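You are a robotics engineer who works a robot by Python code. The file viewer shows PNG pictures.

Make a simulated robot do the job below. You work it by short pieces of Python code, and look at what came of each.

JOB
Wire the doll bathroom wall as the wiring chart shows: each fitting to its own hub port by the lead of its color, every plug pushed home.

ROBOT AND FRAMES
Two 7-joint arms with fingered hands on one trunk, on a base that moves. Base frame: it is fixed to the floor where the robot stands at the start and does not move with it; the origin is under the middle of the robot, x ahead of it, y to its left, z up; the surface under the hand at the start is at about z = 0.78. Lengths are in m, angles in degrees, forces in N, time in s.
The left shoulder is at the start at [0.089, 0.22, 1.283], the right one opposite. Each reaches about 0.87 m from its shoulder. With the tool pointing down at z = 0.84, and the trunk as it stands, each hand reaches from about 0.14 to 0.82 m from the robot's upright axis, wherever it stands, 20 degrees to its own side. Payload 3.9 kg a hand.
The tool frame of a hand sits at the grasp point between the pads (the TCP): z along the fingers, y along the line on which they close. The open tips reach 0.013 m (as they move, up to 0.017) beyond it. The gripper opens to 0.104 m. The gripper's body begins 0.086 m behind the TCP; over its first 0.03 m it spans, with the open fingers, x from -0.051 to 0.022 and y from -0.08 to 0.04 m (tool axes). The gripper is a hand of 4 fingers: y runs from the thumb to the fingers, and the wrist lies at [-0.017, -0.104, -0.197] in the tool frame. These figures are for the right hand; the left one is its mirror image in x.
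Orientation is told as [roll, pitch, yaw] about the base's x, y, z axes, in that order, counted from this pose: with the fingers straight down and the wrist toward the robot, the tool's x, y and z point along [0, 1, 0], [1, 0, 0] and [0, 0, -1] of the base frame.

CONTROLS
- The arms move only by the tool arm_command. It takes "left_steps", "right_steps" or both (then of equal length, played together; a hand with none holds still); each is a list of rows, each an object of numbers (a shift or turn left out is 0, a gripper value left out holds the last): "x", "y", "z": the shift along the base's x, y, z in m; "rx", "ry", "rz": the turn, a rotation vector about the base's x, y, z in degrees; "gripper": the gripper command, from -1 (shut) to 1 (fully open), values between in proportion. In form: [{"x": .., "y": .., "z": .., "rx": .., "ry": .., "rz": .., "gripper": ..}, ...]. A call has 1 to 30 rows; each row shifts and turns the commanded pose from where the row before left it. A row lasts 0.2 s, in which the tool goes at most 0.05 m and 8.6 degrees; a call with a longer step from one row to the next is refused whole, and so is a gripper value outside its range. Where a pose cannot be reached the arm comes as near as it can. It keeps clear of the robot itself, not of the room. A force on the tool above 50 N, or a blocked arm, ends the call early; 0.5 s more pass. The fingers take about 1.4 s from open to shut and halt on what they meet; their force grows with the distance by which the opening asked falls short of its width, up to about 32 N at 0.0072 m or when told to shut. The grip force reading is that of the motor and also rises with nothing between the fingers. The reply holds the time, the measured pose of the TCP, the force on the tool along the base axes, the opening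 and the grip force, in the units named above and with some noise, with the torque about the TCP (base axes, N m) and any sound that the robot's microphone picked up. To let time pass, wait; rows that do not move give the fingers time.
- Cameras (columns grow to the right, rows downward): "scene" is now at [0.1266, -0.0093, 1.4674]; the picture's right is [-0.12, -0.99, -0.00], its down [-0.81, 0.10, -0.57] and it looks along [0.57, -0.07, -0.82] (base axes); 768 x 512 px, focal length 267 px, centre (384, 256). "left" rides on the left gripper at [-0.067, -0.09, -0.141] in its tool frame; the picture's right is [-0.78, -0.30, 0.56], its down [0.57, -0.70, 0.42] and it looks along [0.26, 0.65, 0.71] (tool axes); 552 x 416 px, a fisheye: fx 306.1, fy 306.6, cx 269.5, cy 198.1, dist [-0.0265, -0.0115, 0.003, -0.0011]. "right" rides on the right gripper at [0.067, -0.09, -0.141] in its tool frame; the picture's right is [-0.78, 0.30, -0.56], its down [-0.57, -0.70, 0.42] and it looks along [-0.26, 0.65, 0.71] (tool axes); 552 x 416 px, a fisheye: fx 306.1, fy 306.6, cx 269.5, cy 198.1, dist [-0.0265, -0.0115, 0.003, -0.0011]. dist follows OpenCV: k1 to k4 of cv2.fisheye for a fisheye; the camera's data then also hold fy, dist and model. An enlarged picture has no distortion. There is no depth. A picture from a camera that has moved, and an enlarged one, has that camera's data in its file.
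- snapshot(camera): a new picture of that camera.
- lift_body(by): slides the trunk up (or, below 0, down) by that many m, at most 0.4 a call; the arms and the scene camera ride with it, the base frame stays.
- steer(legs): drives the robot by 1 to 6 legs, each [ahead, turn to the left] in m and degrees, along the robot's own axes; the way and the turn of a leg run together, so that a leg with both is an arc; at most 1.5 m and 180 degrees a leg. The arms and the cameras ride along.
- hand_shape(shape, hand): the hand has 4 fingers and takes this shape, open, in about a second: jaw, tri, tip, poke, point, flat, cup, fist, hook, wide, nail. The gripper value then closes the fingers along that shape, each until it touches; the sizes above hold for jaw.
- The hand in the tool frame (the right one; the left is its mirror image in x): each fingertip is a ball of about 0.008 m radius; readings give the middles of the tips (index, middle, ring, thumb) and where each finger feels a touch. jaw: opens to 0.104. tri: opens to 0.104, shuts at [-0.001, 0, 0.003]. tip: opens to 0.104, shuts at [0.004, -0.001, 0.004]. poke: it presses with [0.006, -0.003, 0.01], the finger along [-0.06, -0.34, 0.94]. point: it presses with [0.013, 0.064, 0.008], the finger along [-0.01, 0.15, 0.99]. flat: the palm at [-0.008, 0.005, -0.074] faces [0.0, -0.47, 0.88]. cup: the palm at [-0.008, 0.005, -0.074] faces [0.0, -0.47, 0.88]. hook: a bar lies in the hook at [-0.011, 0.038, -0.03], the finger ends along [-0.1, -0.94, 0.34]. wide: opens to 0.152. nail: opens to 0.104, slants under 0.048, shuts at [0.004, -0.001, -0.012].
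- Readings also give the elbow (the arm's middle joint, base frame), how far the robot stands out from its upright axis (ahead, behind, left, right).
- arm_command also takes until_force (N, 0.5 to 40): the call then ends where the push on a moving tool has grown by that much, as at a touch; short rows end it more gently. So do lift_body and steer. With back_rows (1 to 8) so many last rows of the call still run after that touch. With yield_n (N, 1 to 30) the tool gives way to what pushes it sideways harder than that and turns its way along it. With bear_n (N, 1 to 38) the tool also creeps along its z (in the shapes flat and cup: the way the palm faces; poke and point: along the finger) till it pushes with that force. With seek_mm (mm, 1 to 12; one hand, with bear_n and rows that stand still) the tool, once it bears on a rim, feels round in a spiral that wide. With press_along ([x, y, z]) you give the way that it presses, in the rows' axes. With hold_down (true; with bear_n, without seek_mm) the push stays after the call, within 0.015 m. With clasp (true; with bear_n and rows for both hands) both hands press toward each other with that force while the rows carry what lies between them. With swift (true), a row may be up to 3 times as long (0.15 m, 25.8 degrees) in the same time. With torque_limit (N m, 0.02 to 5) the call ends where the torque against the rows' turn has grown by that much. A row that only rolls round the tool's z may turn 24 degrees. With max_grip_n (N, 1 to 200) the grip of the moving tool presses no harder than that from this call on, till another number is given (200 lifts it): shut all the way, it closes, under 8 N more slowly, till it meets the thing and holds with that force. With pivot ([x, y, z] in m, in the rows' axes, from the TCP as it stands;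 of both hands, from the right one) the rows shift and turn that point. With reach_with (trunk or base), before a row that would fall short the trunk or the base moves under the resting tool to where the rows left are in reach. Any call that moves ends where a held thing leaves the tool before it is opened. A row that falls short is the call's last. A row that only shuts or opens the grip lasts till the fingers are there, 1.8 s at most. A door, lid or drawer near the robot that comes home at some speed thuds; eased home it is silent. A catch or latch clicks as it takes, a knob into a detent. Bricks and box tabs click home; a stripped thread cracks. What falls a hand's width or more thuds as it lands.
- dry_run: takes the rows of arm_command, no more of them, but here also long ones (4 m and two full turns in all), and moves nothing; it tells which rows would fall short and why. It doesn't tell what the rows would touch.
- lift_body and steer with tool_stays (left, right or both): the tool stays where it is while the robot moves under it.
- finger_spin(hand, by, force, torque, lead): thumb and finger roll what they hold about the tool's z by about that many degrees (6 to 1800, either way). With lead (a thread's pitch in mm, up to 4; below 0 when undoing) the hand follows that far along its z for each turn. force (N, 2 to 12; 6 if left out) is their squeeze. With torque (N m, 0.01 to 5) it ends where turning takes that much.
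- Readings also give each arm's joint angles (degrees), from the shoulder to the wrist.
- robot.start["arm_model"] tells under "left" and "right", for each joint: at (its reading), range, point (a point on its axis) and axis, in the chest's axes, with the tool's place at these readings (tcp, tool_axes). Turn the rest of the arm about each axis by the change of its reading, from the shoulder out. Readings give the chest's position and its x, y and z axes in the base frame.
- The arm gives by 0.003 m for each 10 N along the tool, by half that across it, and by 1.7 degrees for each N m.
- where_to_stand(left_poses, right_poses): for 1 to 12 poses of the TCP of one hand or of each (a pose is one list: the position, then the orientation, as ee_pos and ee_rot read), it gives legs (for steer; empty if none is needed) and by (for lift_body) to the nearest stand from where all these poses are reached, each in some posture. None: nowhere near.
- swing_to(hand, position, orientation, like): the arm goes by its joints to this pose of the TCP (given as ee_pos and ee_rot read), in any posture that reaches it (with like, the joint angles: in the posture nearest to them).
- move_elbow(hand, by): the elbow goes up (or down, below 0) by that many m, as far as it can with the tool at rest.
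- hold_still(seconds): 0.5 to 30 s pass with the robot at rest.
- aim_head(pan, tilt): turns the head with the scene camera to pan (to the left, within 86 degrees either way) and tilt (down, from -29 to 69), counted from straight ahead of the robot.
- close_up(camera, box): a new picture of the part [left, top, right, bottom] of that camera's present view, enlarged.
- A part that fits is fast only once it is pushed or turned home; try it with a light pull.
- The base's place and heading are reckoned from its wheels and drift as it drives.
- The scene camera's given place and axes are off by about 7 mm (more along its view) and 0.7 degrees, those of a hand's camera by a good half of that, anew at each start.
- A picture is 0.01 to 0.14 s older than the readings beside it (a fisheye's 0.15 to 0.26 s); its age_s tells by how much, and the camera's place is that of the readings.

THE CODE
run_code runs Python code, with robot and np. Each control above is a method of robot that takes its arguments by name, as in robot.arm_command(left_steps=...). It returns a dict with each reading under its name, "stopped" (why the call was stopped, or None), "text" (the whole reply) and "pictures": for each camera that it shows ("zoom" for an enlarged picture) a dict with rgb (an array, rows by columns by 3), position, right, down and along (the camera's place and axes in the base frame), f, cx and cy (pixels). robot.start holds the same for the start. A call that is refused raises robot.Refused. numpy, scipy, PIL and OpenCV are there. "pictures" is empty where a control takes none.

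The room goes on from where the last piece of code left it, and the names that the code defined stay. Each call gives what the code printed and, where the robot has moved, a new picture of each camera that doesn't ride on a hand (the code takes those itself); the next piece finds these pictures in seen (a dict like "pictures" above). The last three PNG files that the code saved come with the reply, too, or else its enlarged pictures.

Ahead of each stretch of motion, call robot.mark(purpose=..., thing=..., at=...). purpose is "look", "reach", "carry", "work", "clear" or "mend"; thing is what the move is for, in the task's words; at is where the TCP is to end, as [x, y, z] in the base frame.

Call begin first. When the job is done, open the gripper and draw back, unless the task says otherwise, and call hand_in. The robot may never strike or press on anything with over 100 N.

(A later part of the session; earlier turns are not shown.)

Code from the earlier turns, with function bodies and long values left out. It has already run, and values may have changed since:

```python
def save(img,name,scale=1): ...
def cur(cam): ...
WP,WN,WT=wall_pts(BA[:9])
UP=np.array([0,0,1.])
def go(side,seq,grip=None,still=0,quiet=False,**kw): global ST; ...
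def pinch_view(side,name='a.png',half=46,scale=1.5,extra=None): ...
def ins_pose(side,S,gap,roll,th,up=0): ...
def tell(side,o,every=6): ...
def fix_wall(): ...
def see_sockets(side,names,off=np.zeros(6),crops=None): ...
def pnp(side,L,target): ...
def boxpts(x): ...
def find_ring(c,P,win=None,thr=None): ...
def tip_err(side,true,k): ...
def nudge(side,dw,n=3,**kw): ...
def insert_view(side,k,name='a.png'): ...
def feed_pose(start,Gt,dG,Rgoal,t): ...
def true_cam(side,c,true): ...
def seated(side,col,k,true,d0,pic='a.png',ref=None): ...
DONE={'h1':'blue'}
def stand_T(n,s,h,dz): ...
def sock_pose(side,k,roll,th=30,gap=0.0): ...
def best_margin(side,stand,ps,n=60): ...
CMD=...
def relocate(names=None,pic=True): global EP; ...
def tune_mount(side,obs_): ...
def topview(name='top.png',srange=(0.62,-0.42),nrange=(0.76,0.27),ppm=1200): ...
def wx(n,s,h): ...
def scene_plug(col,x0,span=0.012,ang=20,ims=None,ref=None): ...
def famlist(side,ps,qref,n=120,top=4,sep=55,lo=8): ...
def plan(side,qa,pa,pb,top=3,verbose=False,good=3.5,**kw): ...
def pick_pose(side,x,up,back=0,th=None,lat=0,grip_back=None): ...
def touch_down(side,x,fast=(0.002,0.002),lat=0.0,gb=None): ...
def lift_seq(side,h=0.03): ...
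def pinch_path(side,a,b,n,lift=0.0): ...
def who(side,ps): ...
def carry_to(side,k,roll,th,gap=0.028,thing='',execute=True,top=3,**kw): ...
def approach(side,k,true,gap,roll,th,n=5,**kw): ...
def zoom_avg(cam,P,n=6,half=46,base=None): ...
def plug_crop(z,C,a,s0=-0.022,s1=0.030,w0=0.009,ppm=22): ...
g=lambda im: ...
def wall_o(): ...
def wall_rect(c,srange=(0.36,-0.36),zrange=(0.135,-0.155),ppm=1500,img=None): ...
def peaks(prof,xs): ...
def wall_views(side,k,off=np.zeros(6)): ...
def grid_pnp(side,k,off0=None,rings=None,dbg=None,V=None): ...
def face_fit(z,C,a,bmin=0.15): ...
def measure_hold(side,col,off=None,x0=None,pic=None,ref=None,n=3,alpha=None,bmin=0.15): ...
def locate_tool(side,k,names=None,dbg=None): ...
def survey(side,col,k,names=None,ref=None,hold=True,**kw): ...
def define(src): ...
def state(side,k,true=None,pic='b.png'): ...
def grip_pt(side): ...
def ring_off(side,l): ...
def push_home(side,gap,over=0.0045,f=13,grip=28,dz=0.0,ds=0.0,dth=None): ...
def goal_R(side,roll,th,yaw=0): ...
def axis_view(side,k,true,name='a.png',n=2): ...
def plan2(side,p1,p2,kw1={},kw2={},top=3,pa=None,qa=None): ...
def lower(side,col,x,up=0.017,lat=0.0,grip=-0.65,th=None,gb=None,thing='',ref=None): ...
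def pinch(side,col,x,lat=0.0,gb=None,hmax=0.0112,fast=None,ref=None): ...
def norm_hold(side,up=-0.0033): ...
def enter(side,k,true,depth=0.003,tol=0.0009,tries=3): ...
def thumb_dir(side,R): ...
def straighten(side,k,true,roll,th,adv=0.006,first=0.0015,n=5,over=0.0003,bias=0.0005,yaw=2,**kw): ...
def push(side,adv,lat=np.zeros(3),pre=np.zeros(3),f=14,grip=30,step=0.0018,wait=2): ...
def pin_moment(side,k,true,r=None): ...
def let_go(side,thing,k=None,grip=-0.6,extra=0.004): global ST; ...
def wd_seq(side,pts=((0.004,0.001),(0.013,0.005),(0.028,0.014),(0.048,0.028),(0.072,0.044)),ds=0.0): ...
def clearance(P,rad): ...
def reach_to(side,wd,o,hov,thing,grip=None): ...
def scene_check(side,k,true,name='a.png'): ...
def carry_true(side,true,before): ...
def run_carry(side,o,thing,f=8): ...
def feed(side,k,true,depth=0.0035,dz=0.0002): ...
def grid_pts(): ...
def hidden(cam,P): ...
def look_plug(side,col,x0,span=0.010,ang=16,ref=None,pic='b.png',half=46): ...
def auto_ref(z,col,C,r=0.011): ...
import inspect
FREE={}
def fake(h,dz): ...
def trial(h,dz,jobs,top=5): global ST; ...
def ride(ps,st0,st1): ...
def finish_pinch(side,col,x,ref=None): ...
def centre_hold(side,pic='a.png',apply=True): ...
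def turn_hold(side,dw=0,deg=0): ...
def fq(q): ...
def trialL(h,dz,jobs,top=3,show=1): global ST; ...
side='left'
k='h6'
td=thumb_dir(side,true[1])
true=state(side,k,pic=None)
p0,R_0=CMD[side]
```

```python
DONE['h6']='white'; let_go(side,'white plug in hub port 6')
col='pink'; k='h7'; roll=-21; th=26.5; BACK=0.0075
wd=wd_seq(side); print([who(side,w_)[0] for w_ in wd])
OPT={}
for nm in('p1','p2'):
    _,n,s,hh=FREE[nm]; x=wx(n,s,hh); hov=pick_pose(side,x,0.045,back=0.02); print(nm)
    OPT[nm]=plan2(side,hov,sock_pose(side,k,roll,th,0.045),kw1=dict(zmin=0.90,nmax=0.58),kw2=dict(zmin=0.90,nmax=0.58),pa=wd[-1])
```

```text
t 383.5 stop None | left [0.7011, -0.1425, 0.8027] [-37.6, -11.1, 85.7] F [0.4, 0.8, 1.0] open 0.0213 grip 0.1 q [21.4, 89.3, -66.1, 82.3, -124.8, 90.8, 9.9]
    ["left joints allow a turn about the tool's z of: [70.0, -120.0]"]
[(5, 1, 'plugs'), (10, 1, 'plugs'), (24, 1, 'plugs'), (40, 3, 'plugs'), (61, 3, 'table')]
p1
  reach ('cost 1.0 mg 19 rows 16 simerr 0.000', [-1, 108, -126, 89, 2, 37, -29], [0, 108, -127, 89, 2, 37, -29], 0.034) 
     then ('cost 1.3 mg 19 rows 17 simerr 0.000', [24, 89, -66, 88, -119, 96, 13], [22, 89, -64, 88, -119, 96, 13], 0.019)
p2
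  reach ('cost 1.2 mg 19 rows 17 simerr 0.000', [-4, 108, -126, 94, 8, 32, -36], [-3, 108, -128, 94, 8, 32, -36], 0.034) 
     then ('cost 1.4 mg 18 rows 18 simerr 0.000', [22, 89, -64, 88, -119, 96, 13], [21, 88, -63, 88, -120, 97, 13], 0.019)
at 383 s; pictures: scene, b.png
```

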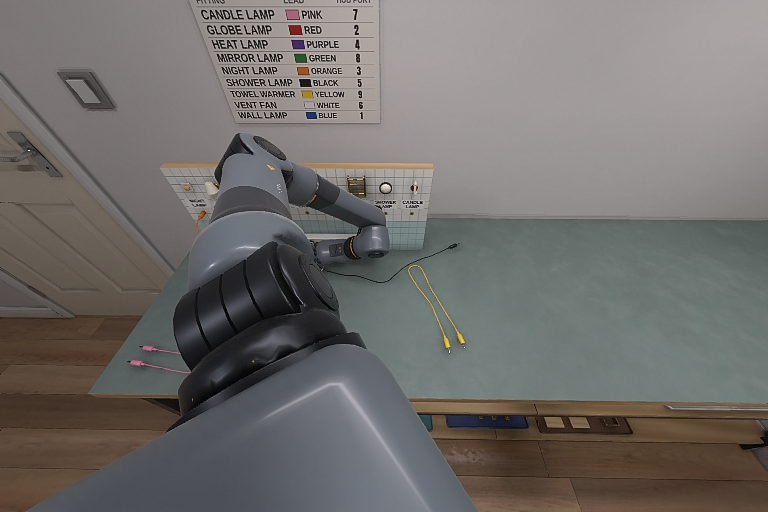

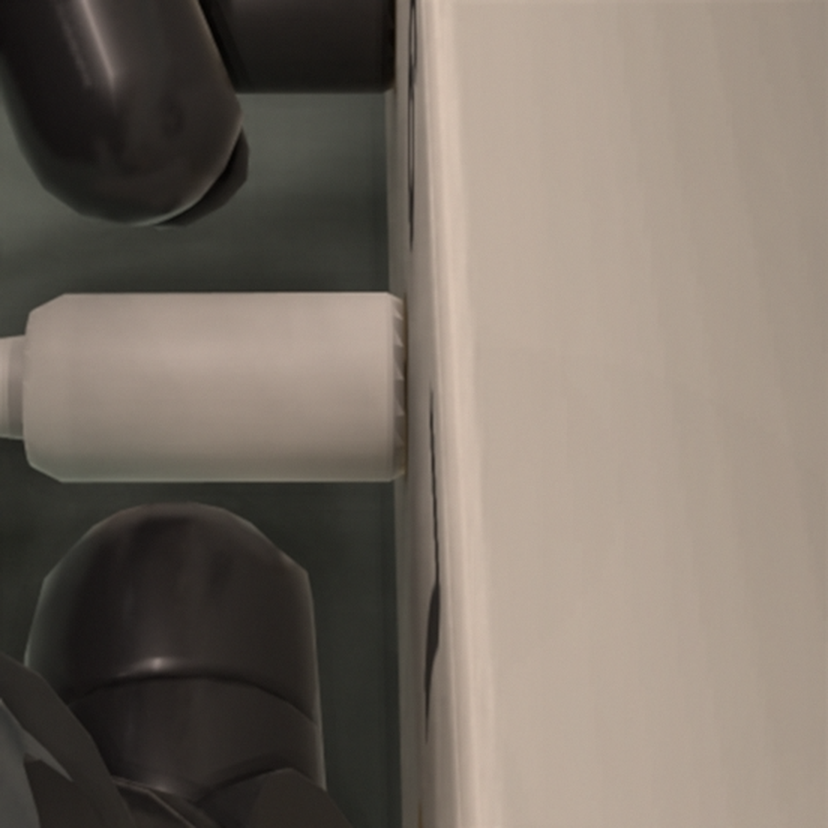

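```python
_,n,s,hh=FREE['p1']; x=wx(n,s,hh); hov=pick_pose(side,x,0.045,back=0.02); o1=OPT['p1'][0]; tell(side,o1,10)
reach_to(side,wd,o1,hov,'pink plug')
x,_,_=look_plug(side,col,x); pinch_view(side,'a.png',half=70,scale=1.2)
```

```text
cost 1.05 margin 19 {'wall': 0.076, 'lamps': 0.04, 'hub': 0.075, 'room': 0.261, 'table': 0.034, 'plugs': 0.059}
     [0.625 0.145 0.859] head -4 elev 6 [  19  100  -65  103 -121   96   20]
     [0.577 0.229 0.9  ] head 15 elev -0 [  14  113  -69  104 -100   92   18]
     [0.536 0.302 0.916] head 34 elev -3 [ 10 120 -77 100 -83  84  14]
     [0.5   0.371 0.918] head 50 elev -4 [  6 123 -89  94 -66  74   5]
     [0.462 0.436 0.918] head 64 elev -3 [   3  123 -103   89  -47   64   -5]
     [0.424 0.484 0.897] head 75 elev -2 [   1  119 -117   87  -25   53  -17]
     [0.383 0.503 0.825] head 82 elev 0 [  -1  108 -126   89    2   37  -29]
every row is in reach
t 388.0 stop None | left [0.5562, 0.3076, 0.8132] [-23.4, 8.2, 169.6] F [-0.6, -0.4, 0.1] open 0.0213 grip 0.1 q [0.1, 108.4, -127.3, 88.9, 2.6, 37.7, -29.9]
    ["left joints allow a turn about the tool's z of: [130.0, -190.0]"]
    off cmd mm [2.3 0.8 1.5] deg [-0.33  0.08 -0.1 ]
plug [0.5675 0.3287] n,s [0.3868 0.5296] head 81.5 inl 1.0 sc 0.5 | pinch rel (fwd,left,up) mm [-23.9   0.2  46.2]
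at 388 s; pictures: scene, b.png, a.png
```

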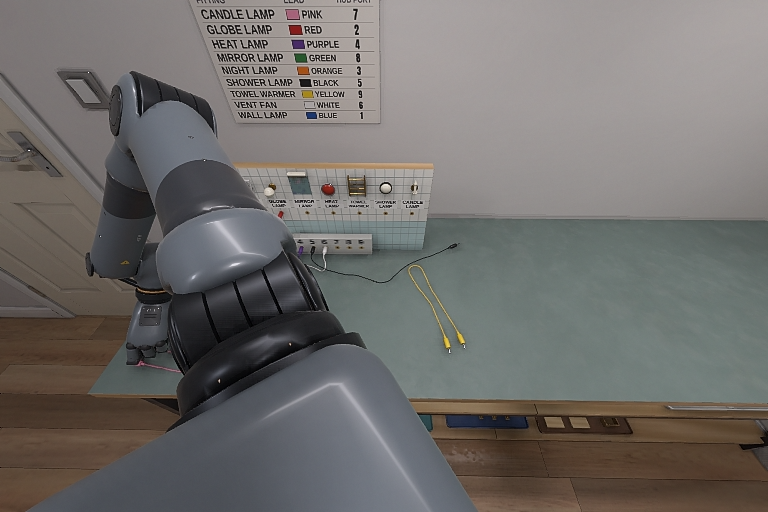

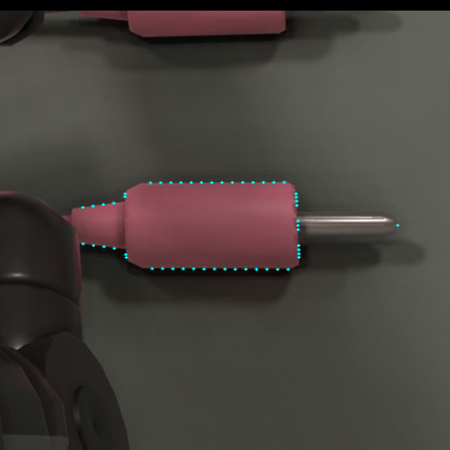

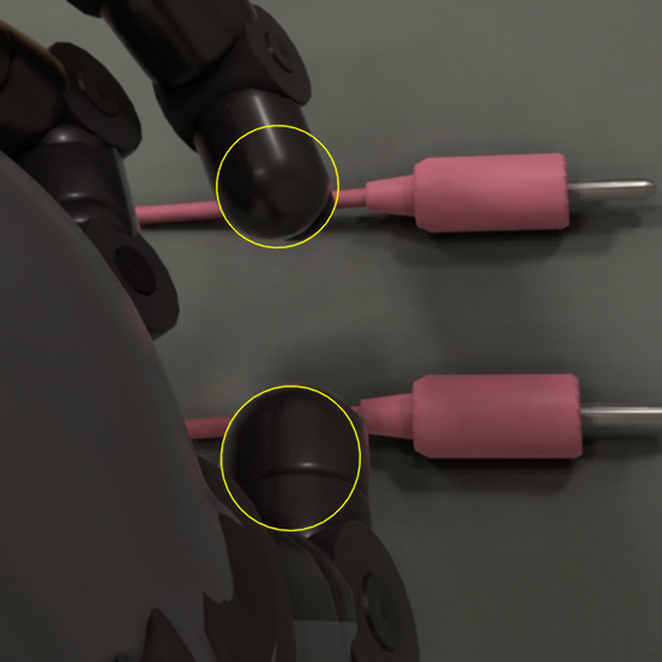

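```python
x,_,_=lower(side,col,x,up=0.019,lat=0.003,thing='pink plug'); pinch_view(side,'a.png',half=60,scale=1.0)
```

```text
t 389.3 stop None | left [0.5681, 0.322, 0.7842] [-23.4, 8.1, 169.5] F [-0.3, 0.0, -0.7] open 0.018 grip 0.1 q [-2.4, 100.9, -127.1, 81.7, 9.4, 39.1, -32.9]
    ["left joints allow a turn about the tool's z of: [130.0, -190.0]"]
    off cmd mm [ 2.7  3.  -0.3] deg [-0.52  0.21  0.18]
plug [0.5706 0.3275] n,s [0.3902 0.5297] head 81.3 inl 0.88 sc 0.44 | pinch rel (fwd,left,up) mm [-7.8 -1.  17.4]
at 389 s; pictures: scene, b.png, a.png
```

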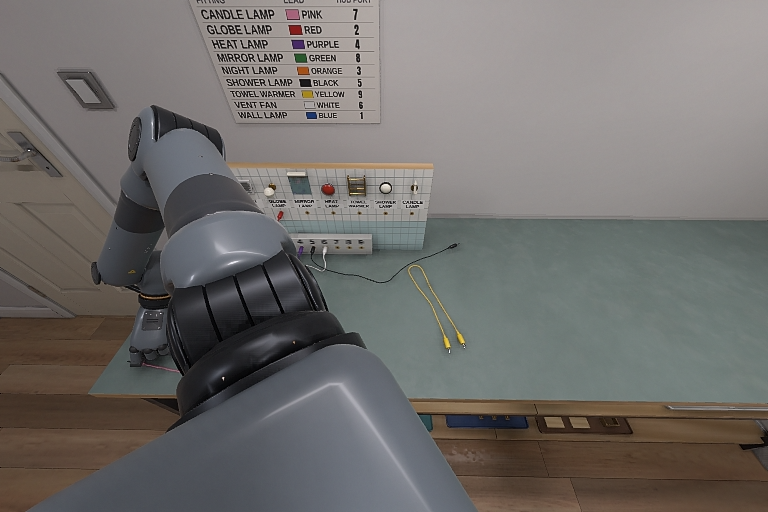

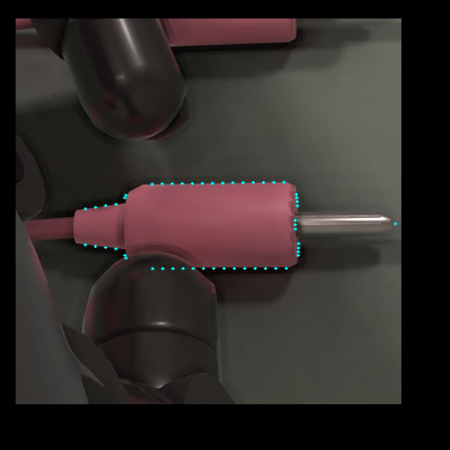

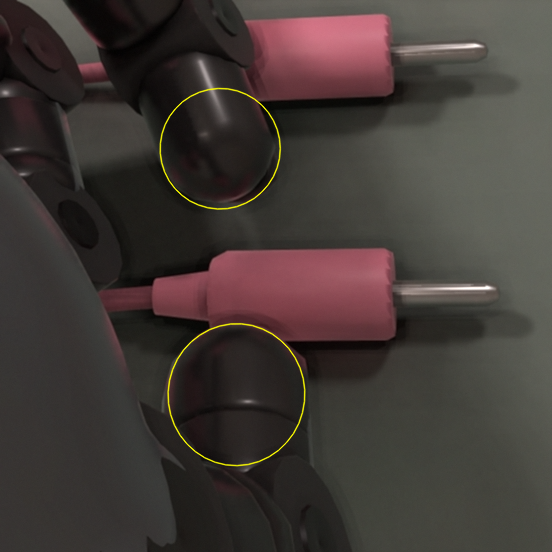

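```python
ok=pinch(side,col,x,lat=0.009,hmax=0.0118); print(ok)
```

```text
t 391.2 stop stopped in row 7 (left hand): the force on the tool changed by as much as was asked; the commanded pose now lies on the row's line, as far along as the tool got | left [0.5742, 0.3167, 0.7763] [-23.4, 8.1, 169.5] F [-0.2, 0.0, 0.7] open 0.018 grip 0.1 q [-2.2, 99.6, -126.8, 79.7, 9.2, 39.9, -31.7]
    ['left_touch: [[-0.004, 0.0185, -0.0055], -, -, -]', "left joints allow a turn about the tool's z of: [140.0, -190.0]", "stopped in row 7 (left hand): the force on the tool changed by as much as was asked; the commanded pose now lies on the row's line, as far along as the tool got"]
    off cmd mm [0. 0. 0.] deg [0. 0. 0.]
   pinch height mm 9.9 torque [0.0, 0.0, 0.0]
t 393.6 stop None | left [0.5734, 0.3172, 0.7759] [-23.7, 8.2, 169.0] F [-0.3, 0.7, 3.2] open 0.0069 grip 4.8 q [-2.2, 99.5, -126.7, 79.8, 9.0, 39.4, -31.8]
    ['left_mean force: [0.15, 0.09, 3.03]', 'left_touch: [[-0.0051, 0.0034, -0.0105], -, -, [-0.0007, -0.0083, -0.0083]]', 'right_mean force: [-0.07, 0.4, 0.07]', "left joints allow a turn about the tool's z of: [140.0, -190.0]"]
[[-0.0078, 0.0082, -0.0126], [0.011, -0.0029, -0.054], [0.0296, -0.0048, -0.0621], [-0.0015, -0.0135, -0.0131]]
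   pinch height mm 8.3
plug [0.5781 0.3217] n,s [0.3993 0.5274] head 81.3 inl 0.73 sc 0.48 | pinch rel (fwd,left,up) mm [-7.1  0.8  8.3]
  plug centre from pinch (fwd,left,up) mm [ 7.1 -0.8 -2.3] tilt 24.8 side -0.1
True
at 394 s; pictures: scene, b.png, a.png
```

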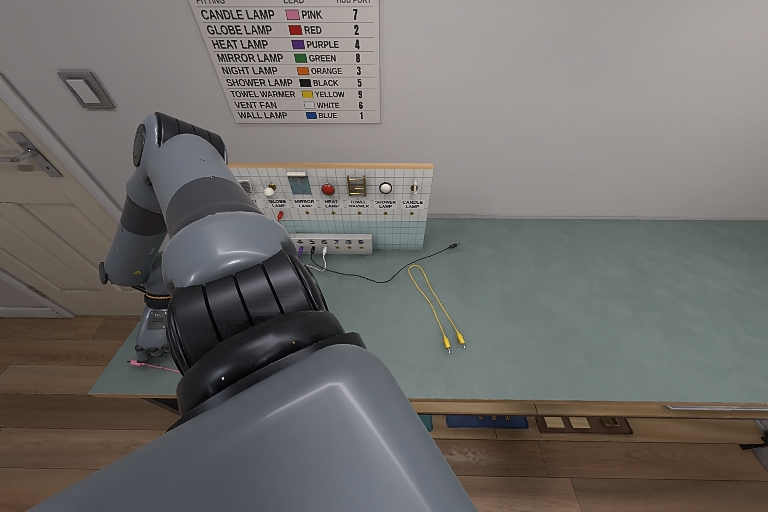

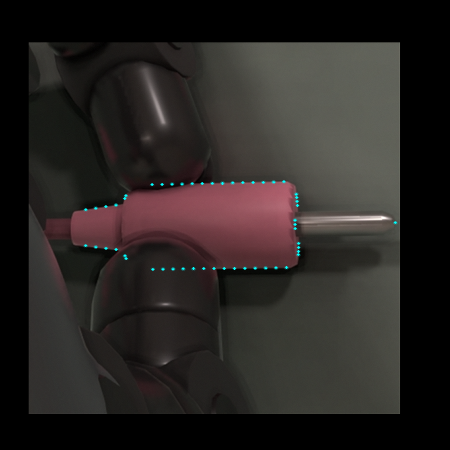

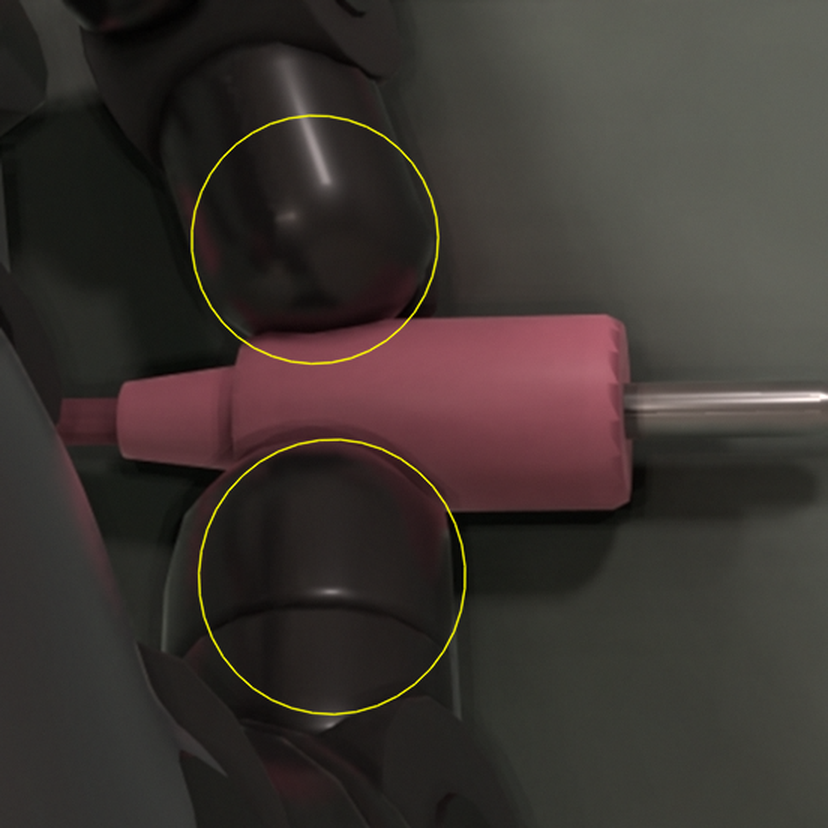

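```python
norm_hold(side)
o=carry_to(side,k,roll,th,thing='pink plug to hub port 7',execute=False,top=2,zmin=0.955,nmax=0.58); print(o['ok'],len(o['all']))
```

```text
('cost 2.1 mg 16 rows 20 simerr 0.000', [20, 88, -61, 88, -120, 97, 12], [18, 88, -59, 88, -121, 98, 12], 0.018)
     ('cost 6.8 mg 11 rows 33 simerr 0.000', [38, 92, -93, 108, 66, -92, -145], [41, 92, -96, 108, 66, -92, -145], 0.018)
every row is in reach
cost 2.05 margin 16 {'wall': 0.039, 'lamps': 0.032, 'hub': 0.047, 'room': 0.224, 'table': 0.018, 'plugs': 0.029}
     [0.397 0.52  0.824] head 81 elev -0 [  -1  106 -127   84    5   40  -32]
     [0.415 0.519 0.899] head 79 elev -1 [   1  115 -125   82  -13   53  -24]
     [0.432 0.504 0.954] head 76 elev 0 [   1  122 -117   82  -30   64  -16]
     [0.45  0.472 0.973] head 71 elev -0 [   1  125 -107   84  -44   73   -9]
     [0.47  0.43  0.976] head 64 elev -1 [  2 127 -97  88 -56  79  -2]
     [0.49  0.383 0.977] head 55 elev -1 [  4 127 -87  94 -67  85   5]
     [0.511 0.335 0.977] head 44 elev -1 [  6 127 -79 100 -76  90  10]
     [0.537 0.288 0.973] head 32 elev -1 [  9 125 -71 104 -85  95  14]
     [0.571 0.238 0.951] head 21 elev -1 [ 11 118 -65 105 -94  98  15]
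     [0.609 0.18  0.892] head 10 elev -1 [  15  105  -61   99 -106   99   14]
     [0.651 0.111 0.815] head -0 elev 1 [  20   88  -61   88 -120   97   12]
True 27
at 394 s; pictures: scene
```

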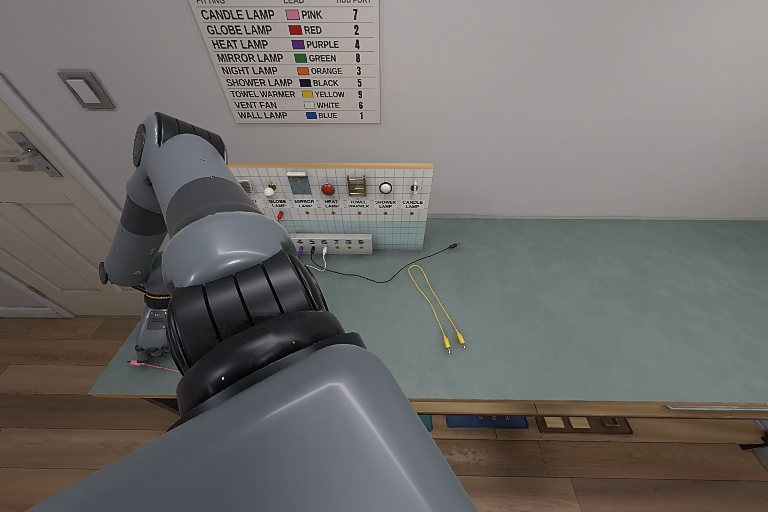

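```python
run_carry(side,o,'pink plug to hub port 7')
true=survey(side,col,k); save(cur(side)['rgb'],'b.png',1.5)
```

```text
t 399.4 stop None | left [0.6438, -0.1585, 0.8016] [-32.8, -10.9, 88.1] F [0.0, 0.3, -0.1] open 0.0054 grip 3.9 q [15.3, 87.0, -54.9, 87.6, -122.3, 98.7, 11.2]
    ['left_touch: [[-0.0057, 0.0028, -0.0099], -, -, [-0.0019, -0.0074, -0.01]]', "left joints allow a turn about the tool's z of: [80.0, -130.0]"]
    off cmd mm [-0.1 -1.6 -1.2] deg [0.1  0.01 0.3 ]
  grid pts 231 inliers 1.00 median 0.09 rings res mm [ 0.06  0.05  0.06  0.05 -0.03 -0.23] off [-0.4 -0.9  0.2  0.9  0.  -1.4]
  plug centre from pinch (fwd,left,up) mm [ 6.9 -0.7 -3.4] tilt 21.4 side 1.0
  fit [0.52] coarse 0.51 face alpha 6.8 (np.float64(0.61), np.float64(0.78)) res mm side 0.01 {4: [0.0, 0.04, 0.05, 0.06], 5: [-0.08]} prior [-0.1  0.4 -0.4]
  rings ['h7', 'h8', 'h9'] tip - socket (n,s,z) mm [-28.56   0.23   1.42] axis yaw -0.3 elev 5.2 camera [ -34. -109.  125.]
at 400 s; pictures: scene, survey.png, b.png
```

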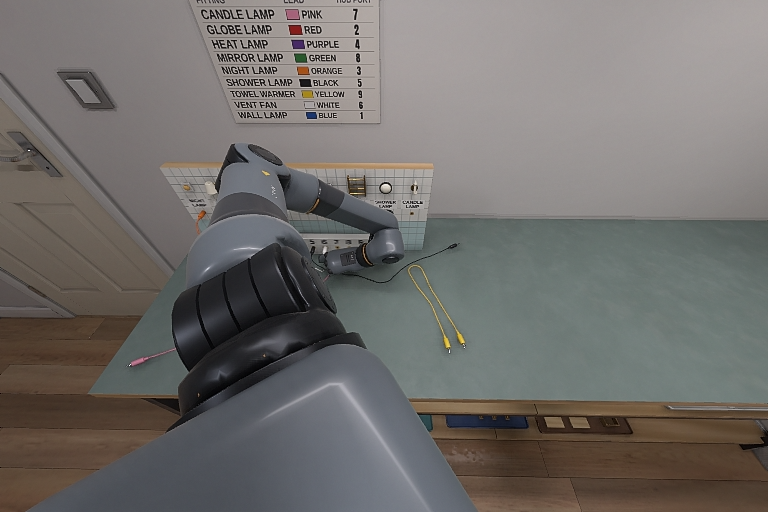

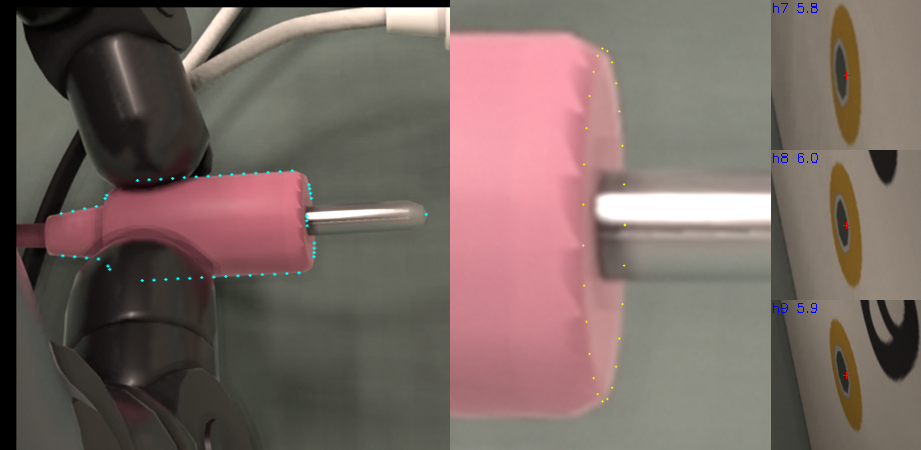

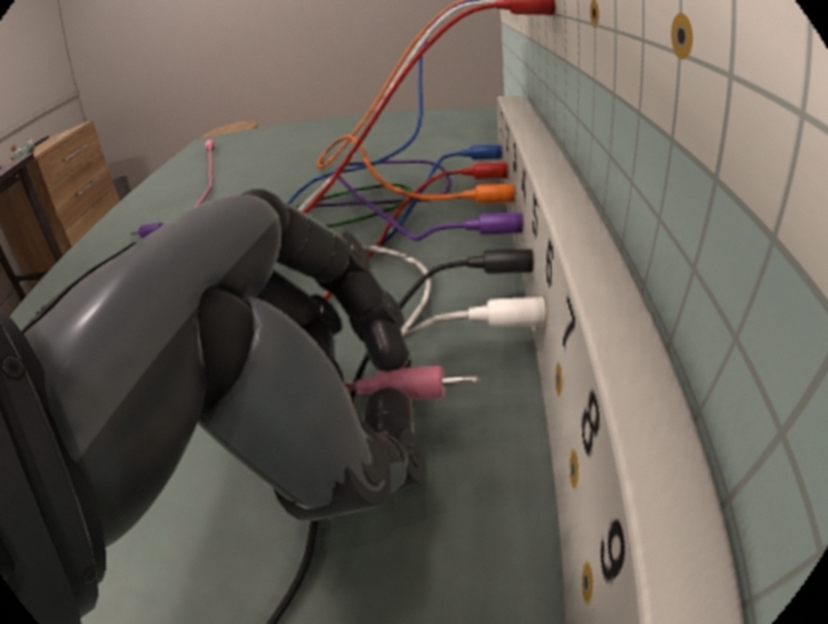

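```python
robot.mark(purpose='carry',thing='pink plug to hub port 7',at=[float(v) for v in ins_pose(side,WP[k],0.0035,roll,th)[0]])
approach(side,k,true,0.0035,roll,th,n=6,until_force=2.5)
true=survey(side,col,k); insert_view(side,k,'b.png')
```

```text
t 401.8 stop None | left [0.6673, -0.1676, 0.8005] [-32.7, -10.9, 86.7] F [0.2, -0.3, -0.5] open 0.0054 grip 3.5 q [16.7, 85.8, -55.1, 83.0, -124.1, 97.2, 6.8]
    ['left_touch: [[-0.0055, 0.0034, -0.0106], -, -, [-0.0021, -0.0062, -0.0098]]', "left joints allow a turn about the tool's z of: [80.0, -130.0]"]
    off cmd mm [ 0.2 -1.1 -1.2] deg [-0.11 -0.25  0.45]
  grid pts 215 inliers 0.98 median 0.10 rings res mm [ 0.15  0.06  0.13  0.08  0.1  -0.22] off [ 0.1 -0.9  0.7 -1.  -1.7 -0. ]
  plug centre from pinch (fwd,left,up) mm [ 7.  -0.8 -3.3] tilt 21.4 side 1.0
  fit [0.52] coarse 0.50 face alpha 6.8 (np.float64(0.57), np.float64(0.82)) res mm side 0.01 {4: [-0.02, 0.03, -0.09, -0.3], 5: [-0.06]} prior [-0.1  0.3 -0.2]
  rings ['h7', 'h8', 'h9'] tip - socket (n,s,z) mm [-2.93 -0.26 -0.07] axis yaw -1.7 elev 5.0 camera [ -11. -109.  123.]
at 402 s; pictures: scene, survey.png, b.png
```

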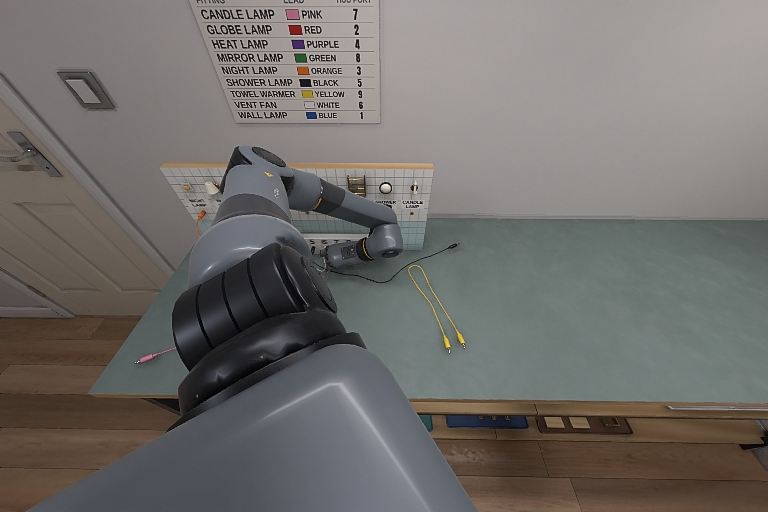

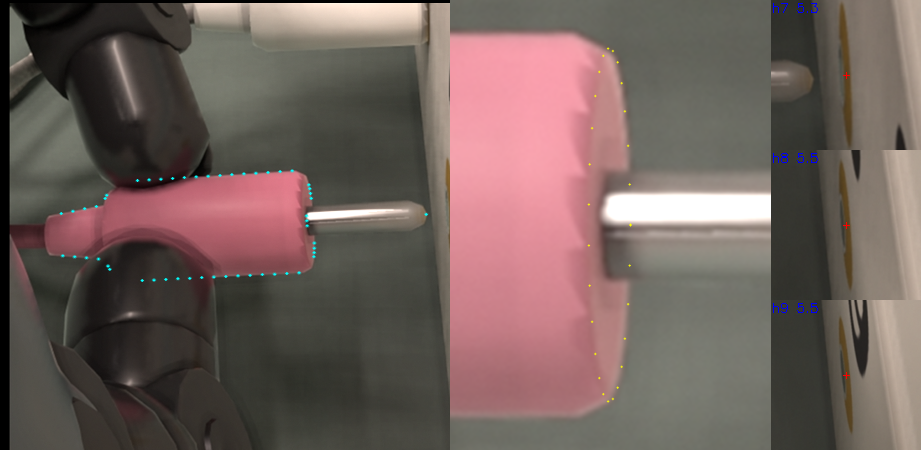

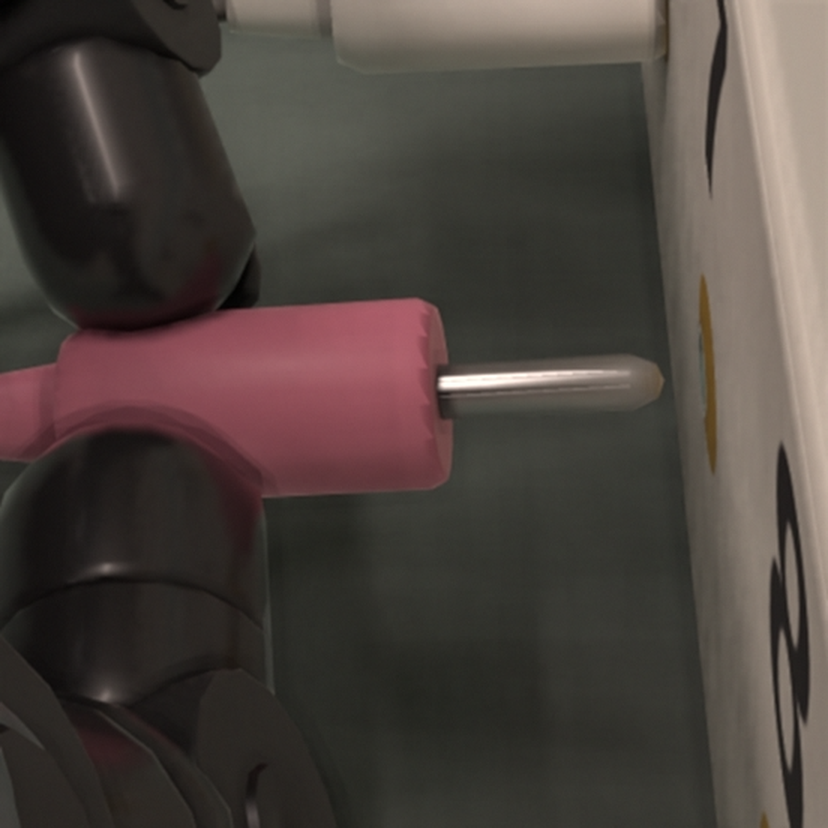

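```python
robot.mark(purpose='work',thing='pink plug into hub port 7',at=[float(v) for v in ins_pose(side,WP[k],-0.014,roll,th+5)[0]])
feed(side,k,true)
true=state(side,k,pic=None); axis_view(side,k,true)
```

```text
t 403.6 stop None | left [0.6731, -0.1688, 0.8008] [-32.8, -10.9, 86.7] F [0.2, 0.1, -0.3] open 0.0054 grip 3.6 q [17.1, 85.5, -55.1, 81.8, -124.4, 97.1, 5.9]
    ['left_touch: [[-0.0051, 0.0029, -0.0098], -, -, [-0.0022, -0.0072, -0.0092]]', "left joints allow a turn about the tool's z of: [80.0, -120.0]"]
    off cmd mm [ 0.   0.1 -1.1] deg [-0.12 -0.35  0.43]
  grid pts 186 inliers 0.98 median 0.09 rings res mm [] off [ 0.9  0.4 -0.9  0.8 -1.2  0.9]
  free-hold tip [ 2.64 -0.69  0.02] grip point [-29.95   0.29  -2.86] F(n,s,z) [ 0.1  0.2 -0.3] [(3, 1, 'plugs'), (10, 9, 'wall'), (16, 3, 'table')]
  index, thumb [array([-30.9,   9.9,   4. ]), array([-30.6, -11.5,  -3.6])]
at 404 s; pictures: scene, a.png
```

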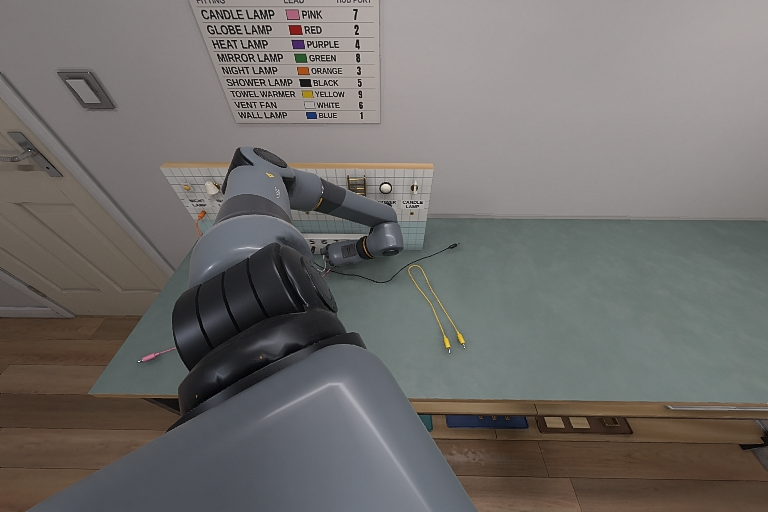

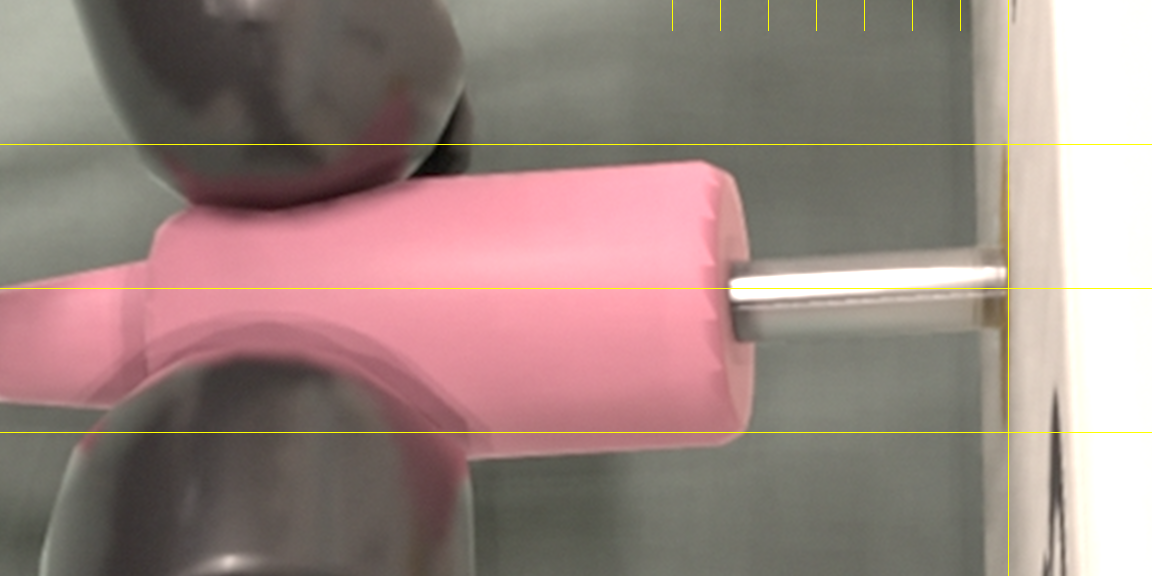

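```python
straighten(side,k,true,-22,th+4.5,adv=0.003,first=0.0005,n=4,over=0.0002,bias=0.0004,yaw=0.5,until_force=6.5)
true=state(side,k,pic=None); axis_view(side,k,true); pin_moment(side,k,true)
```

```text
t 405.1 stop None | left [0.6752, -0.1696, 0.804] [-36.7, -10.5, 85.8] F [-1.4, 0.9, -0.5] open 0.0051 grip 8.2 q [17.2, 85.6, -55.7, 83.7, -127.7, 97.3, 9.4]
    ['left_touch: [[-0.0043, 0.0034, -0.0091], -, -, [-0.0039, -0.0084, -0.0075]]', "left joints allow a turn about the tool's z of: [70.0, -120.0]"]
    off cmd mm [-1.1  1.3 -1. ] deg [ 0.01 -0.05  0.1 ]
  grid pts 254 inliers 0.98 median 0.11 rings res mm [ 0.11  0.1   0.12  0.05  0.08 -0.27] off [-0.2 -0.   0.4  0.9 -0.2 -1.8]
  free-hold tip [ 4.35 -1.45  5.19] grip point [-27.94   0.52   0.2 ] F(n,s,z) [-1.6  0.3 -0.5] [(5, 1, 'plugs'), (15, 3, 'hub'), (20, 9, 'wall')]
  index, thumb [array([-29.1,  10. ,   7.1]), array([-28.9, -11.3,  -0.9])]
  F [-1.6  0.3 -0.5] moment on pin (n,s,z) [-0.003 -0.045  0.001] -> shift ds -0.0 dz -1.3 mm
at 405 s; pictures: scene, a.png
```

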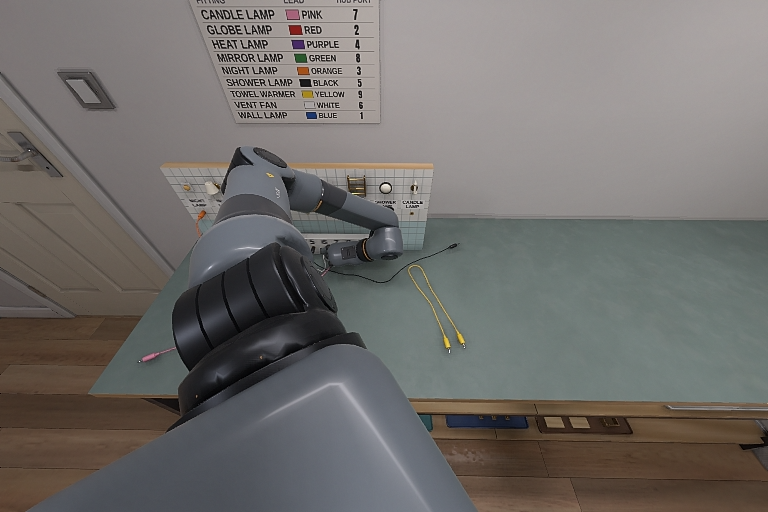

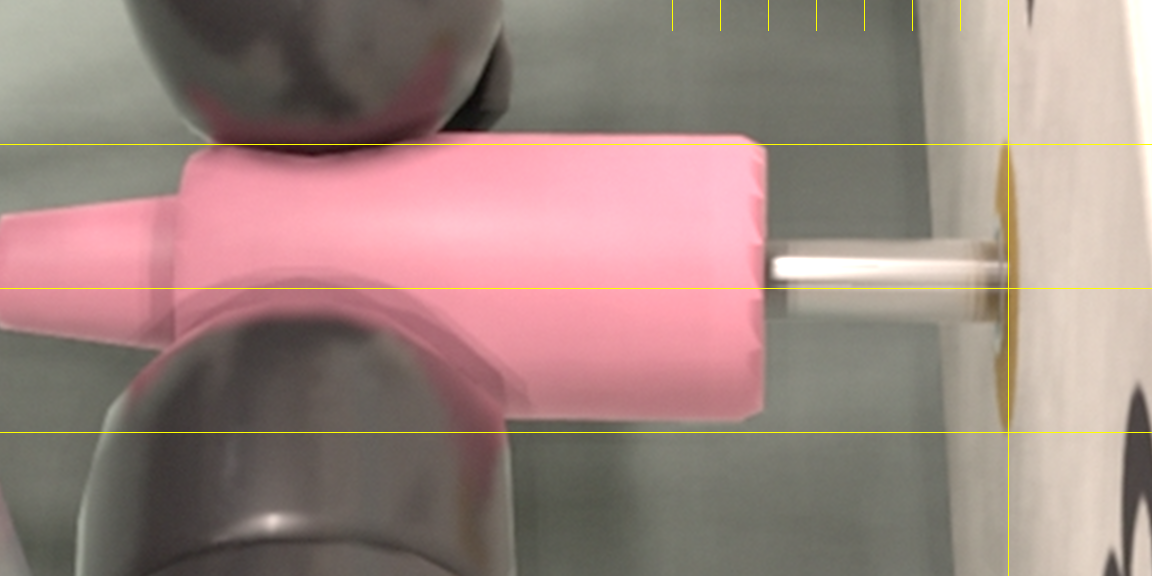

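```python
define(inspect.getsource(push).replace("go(side,seq,grip=-1,","go(side,seq,grip=-1,still=1,"))
td=thumb_dir(side,true[1])
r=push(side,0.0095,lat=td*0.0024,pre=td*0.0012,grip=21,f=11)
true=state(side,k,pic=None); axis_view(side,k,true); pin_moment(side,k,true)
```

```text
t 407.1 stop None | left [0.6814, -0.1755, 0.8039] [-36.6, -10.6, 86.0] F [-6.0, 5.8, -0.6] open 0.0035 grip 21.2 q [18.0, 84.6, -55.8, 81.4, -128.0, 97.4, 7.9]
    ['left_touch: [[-0.0062, 0.0035, -0.0078], -, -, [-0.0008, -0.0061, -0.0086]]', "left joints allow a turn about the tool's z of: [70.0, -120.0]"]
    off cmd mm [-2.3  2.3  0.2] deg [0.12 0.04 0.32]
  torque [-0.01, -0.03, 0.04]
  grid pts 191 inliers 0.96 median 0.16 rings res mm [] off [-1.4  0.8  1.6 -0.5 -1.  -2.6]
  free-hold tip [11.13 -2.    4.87] grip point [-21.18  -0.2   -0.07] F(n,s,z) [-7.8  2.9 -0.6] [(3, 1, 'plugs'), (8, 3, 'hub'), (13, 9, 'wall')]
  index, thumb [array([-22.4,   9.3,   6.9]), array([-24.5,  -9.8,  -1.8])]
  F [-7.8  2.9 -0.6] moment on pin (n,s,z) [0.027 0.026 0.009] -> shift ds -0.4 dz 0.7 mm
at 407 s; pictures: scene, a.png
```

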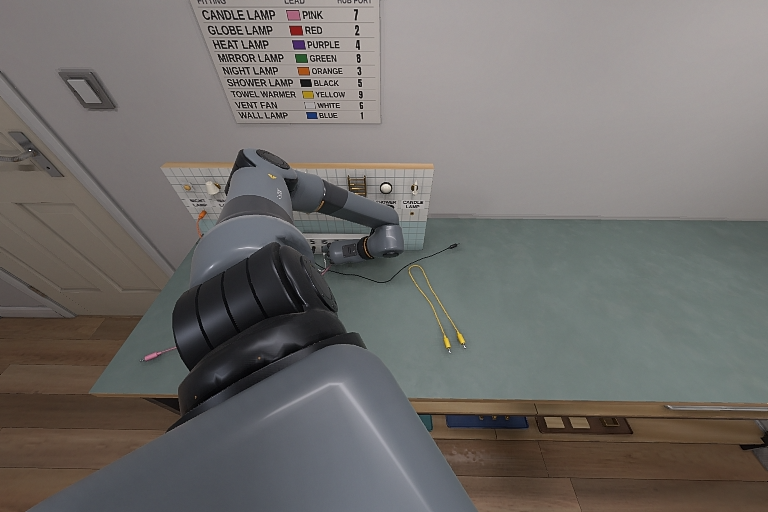

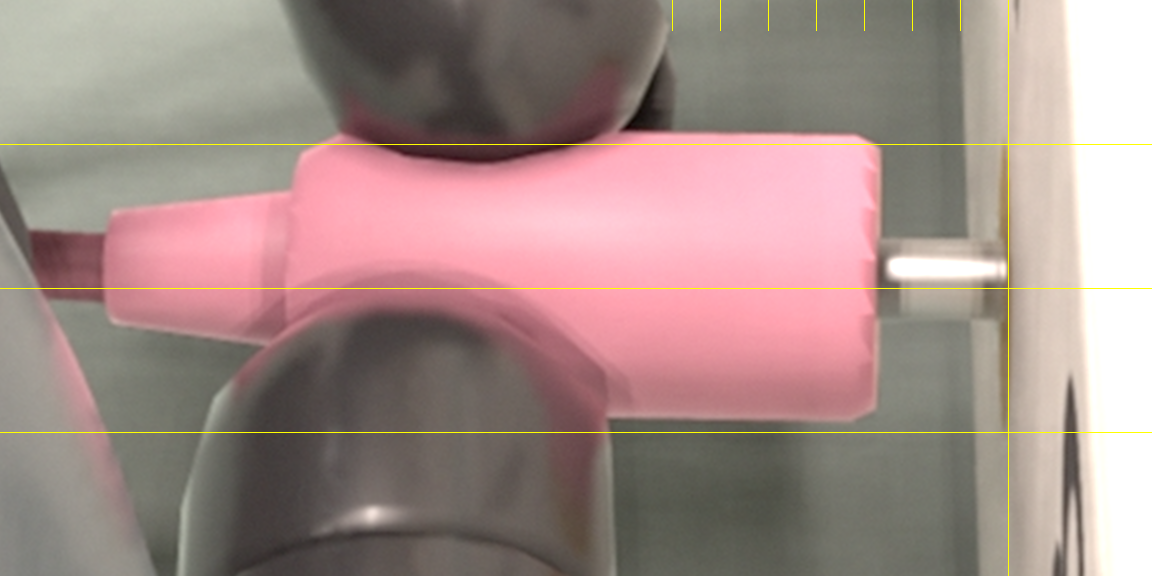

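```python
r=push(side,0.0095,lat=td*0.0016,pre=td*0.0005,grip=21,f=10,wait=0)
insert_view(side,k,'b.png')
```

```text
t 408.6 stop None | left [0.686, -0.1787, 0.802] [-36.5, -10.8, 86.1] F [-11.6, 10.3, 3.3] open 0.0035 grip 20.4 q [18.7, 83.7, -55.8, 79.3, -128.5, 97.2, 6.6]
    ['left_touch: [[-0.0061, 0.0043, -0.0083], -, -, [0.0003, -0.0048, -0.009]]', "left joints allow a turn about the tool's z of: [70.0, -120.0]", 'heard: snap']
    off cmd mm [-5.6  4.7 -0.9] deg [0.32 0.13 0.44]
  torque [-0.08, -0.07, 0.04]
at 409 s; pictures: scene, b.png
```

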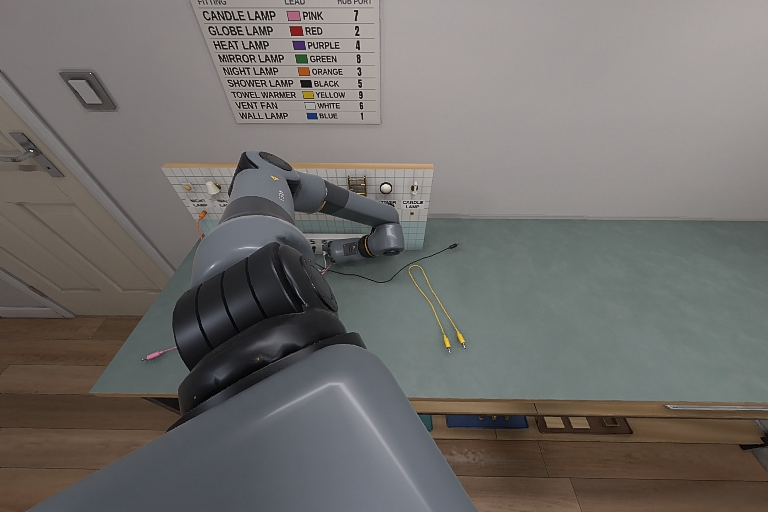

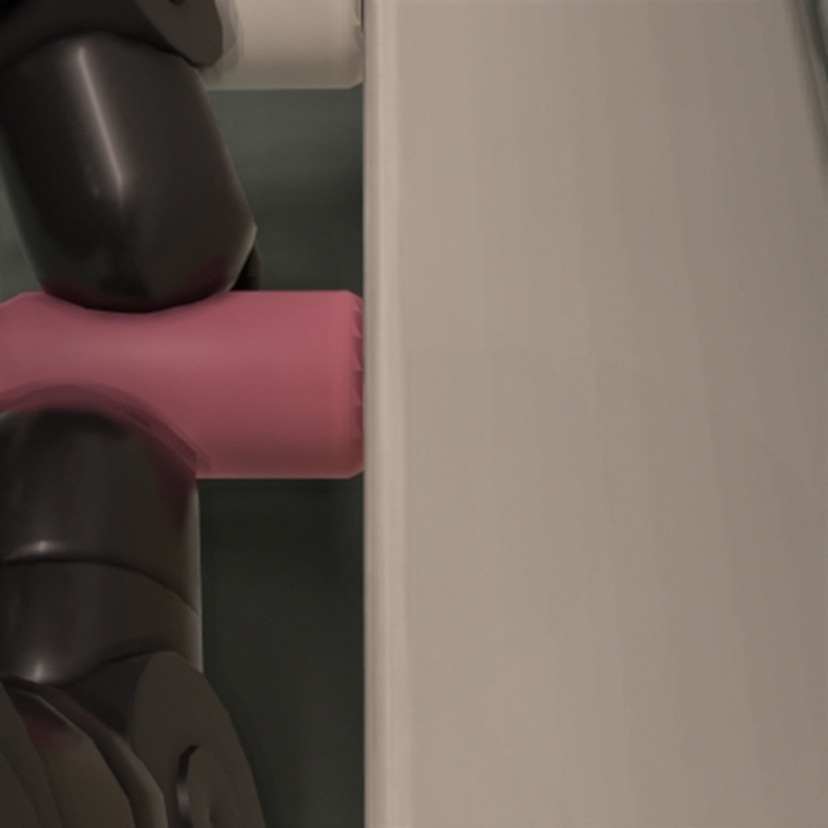

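```python
DONE['h7']='pink'; let_go(side,'pink plug in hub port 7')
col='green'; k='h8'; roll=-21; th=26.5
wd=wd_seq(side)
_,n,s,hh=FREE['g1']; x=wx(n,s,hh); hov=pick_pose(side,x,0.05,back=0.02)
o1,o2=plan2(side,hov,sock_pose(side,k,roll,th,0.045),kw1=dict(zmin=0.89,nmax=0.58),kw2=dict(zmin=0.89,nmax=0.58),pa=wd[-1],top=4); tell(side,o1,10); tell(side,o2,10)
save(cur(side)['rgb'],'a.png',1.5)
```

```text
t 410.2 stop None | left [0.6832, -0.1772, 0.803] [-36.7, -10.5, 85.9] F [0.0, 0.2, -1.1] open 0.0214 grip 0.2 q [18.1, 84.5, -55.8, 81.1, -128.2, 97.1, 7.6]
    ["left joints allow a turn about the tool's z of: [70.0, -120.0]"]
  reach ('cost 2.6 mg 13 rows 31 simerr 0.000', [-1, 117, -118, 119, 68, 59, 28], [-2, 117, -117, 119, 68, 59, 28], 0.039) 
     then ('cost 3.0 mg 16 rows 31 simerr 0.000', [30, 85, -70, 86, -118, 99, 14], [28, 84, -67, 86, -119, 100, 13], 0.019)
  reach ('cost 4.4 mg 5 rows 26 simerr 0.000', [17, 116, -126, 99, -123, -59, -128], [25, 116, -133, 98, -125, -58, -128], 0.039) 
     then ('cost 3.6 mg 6 rows 26 simerr 0.000', [56, 87, -109, 106, 72, -91, -143], [59, 86, -113, 106, 73, -90, -142], 0.019)
cost 2.62 margin 13 {'wall': 0.065, 'lamps': 0.044, 'hub': 0.078, 'room': 0.25, 'table': 0.039, 'plugs': 0.063}
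     [0.621 0.109 0.861] head -3 elev 5 [  14   95  -54  102 -122  102   19]
     [0.566 0.159 0.894] head 27 elev 2 [  7 109 -54 102 -90  93  28]
     [0.503 0.188 0.908] head 60 elev 0 [  3 118 -63 101 -60  84  35]
     [0.456 0.203 0.912] head 96 elev 2 [ -1 124 -77 102 -30  76  37]
     [0.435 0.215 0.91 ] head 133 elev 4 [ -3 127 -94 105   0  71  37]
     [0.428 0.231 0.889] head 171 elev 2 [  -3  125 -109  111   32   66   34]
     [0.416 0.25  0.83 ] head -155 elev 0 [  -1  117 -118  119   68   59   28]
cost 2.95 margin 16 {'wall': 0.04, 'lamps': 0.034, 'hub': 0.048, 'room': 0.225, 'table': 0.019, 'plugs': 0.03}
     [0.416 0.25  0.83 ] head -155 elev 0 [  -2  117 -117  119   68   59   28]
     [0.418 0.212 0.888] head 172 elev 5 [  -2  122 -110  110   33   71   34]
     [0.414 0.182 0.908] head 136 elev 4 [  2 121 -97 103   2  79  38]
     [0.429 0.161 0.911] head 99 elev -3 [  8 117 -83 100 -28  85  39]
     [0.481 0.142 0.909] head 63 elev -7 [ 16 112 -72 100 -56  92  36]
     [0.564 0.115 0.885] head 31 elev -4 [ 23 102 -66  97 -86  98  27]
     [0.65  0.073 0.816] head -1 elev 1 [  30   85  -70   86 -118   99   14]
at 410 s; pictures: scene, b.png, a.png
```

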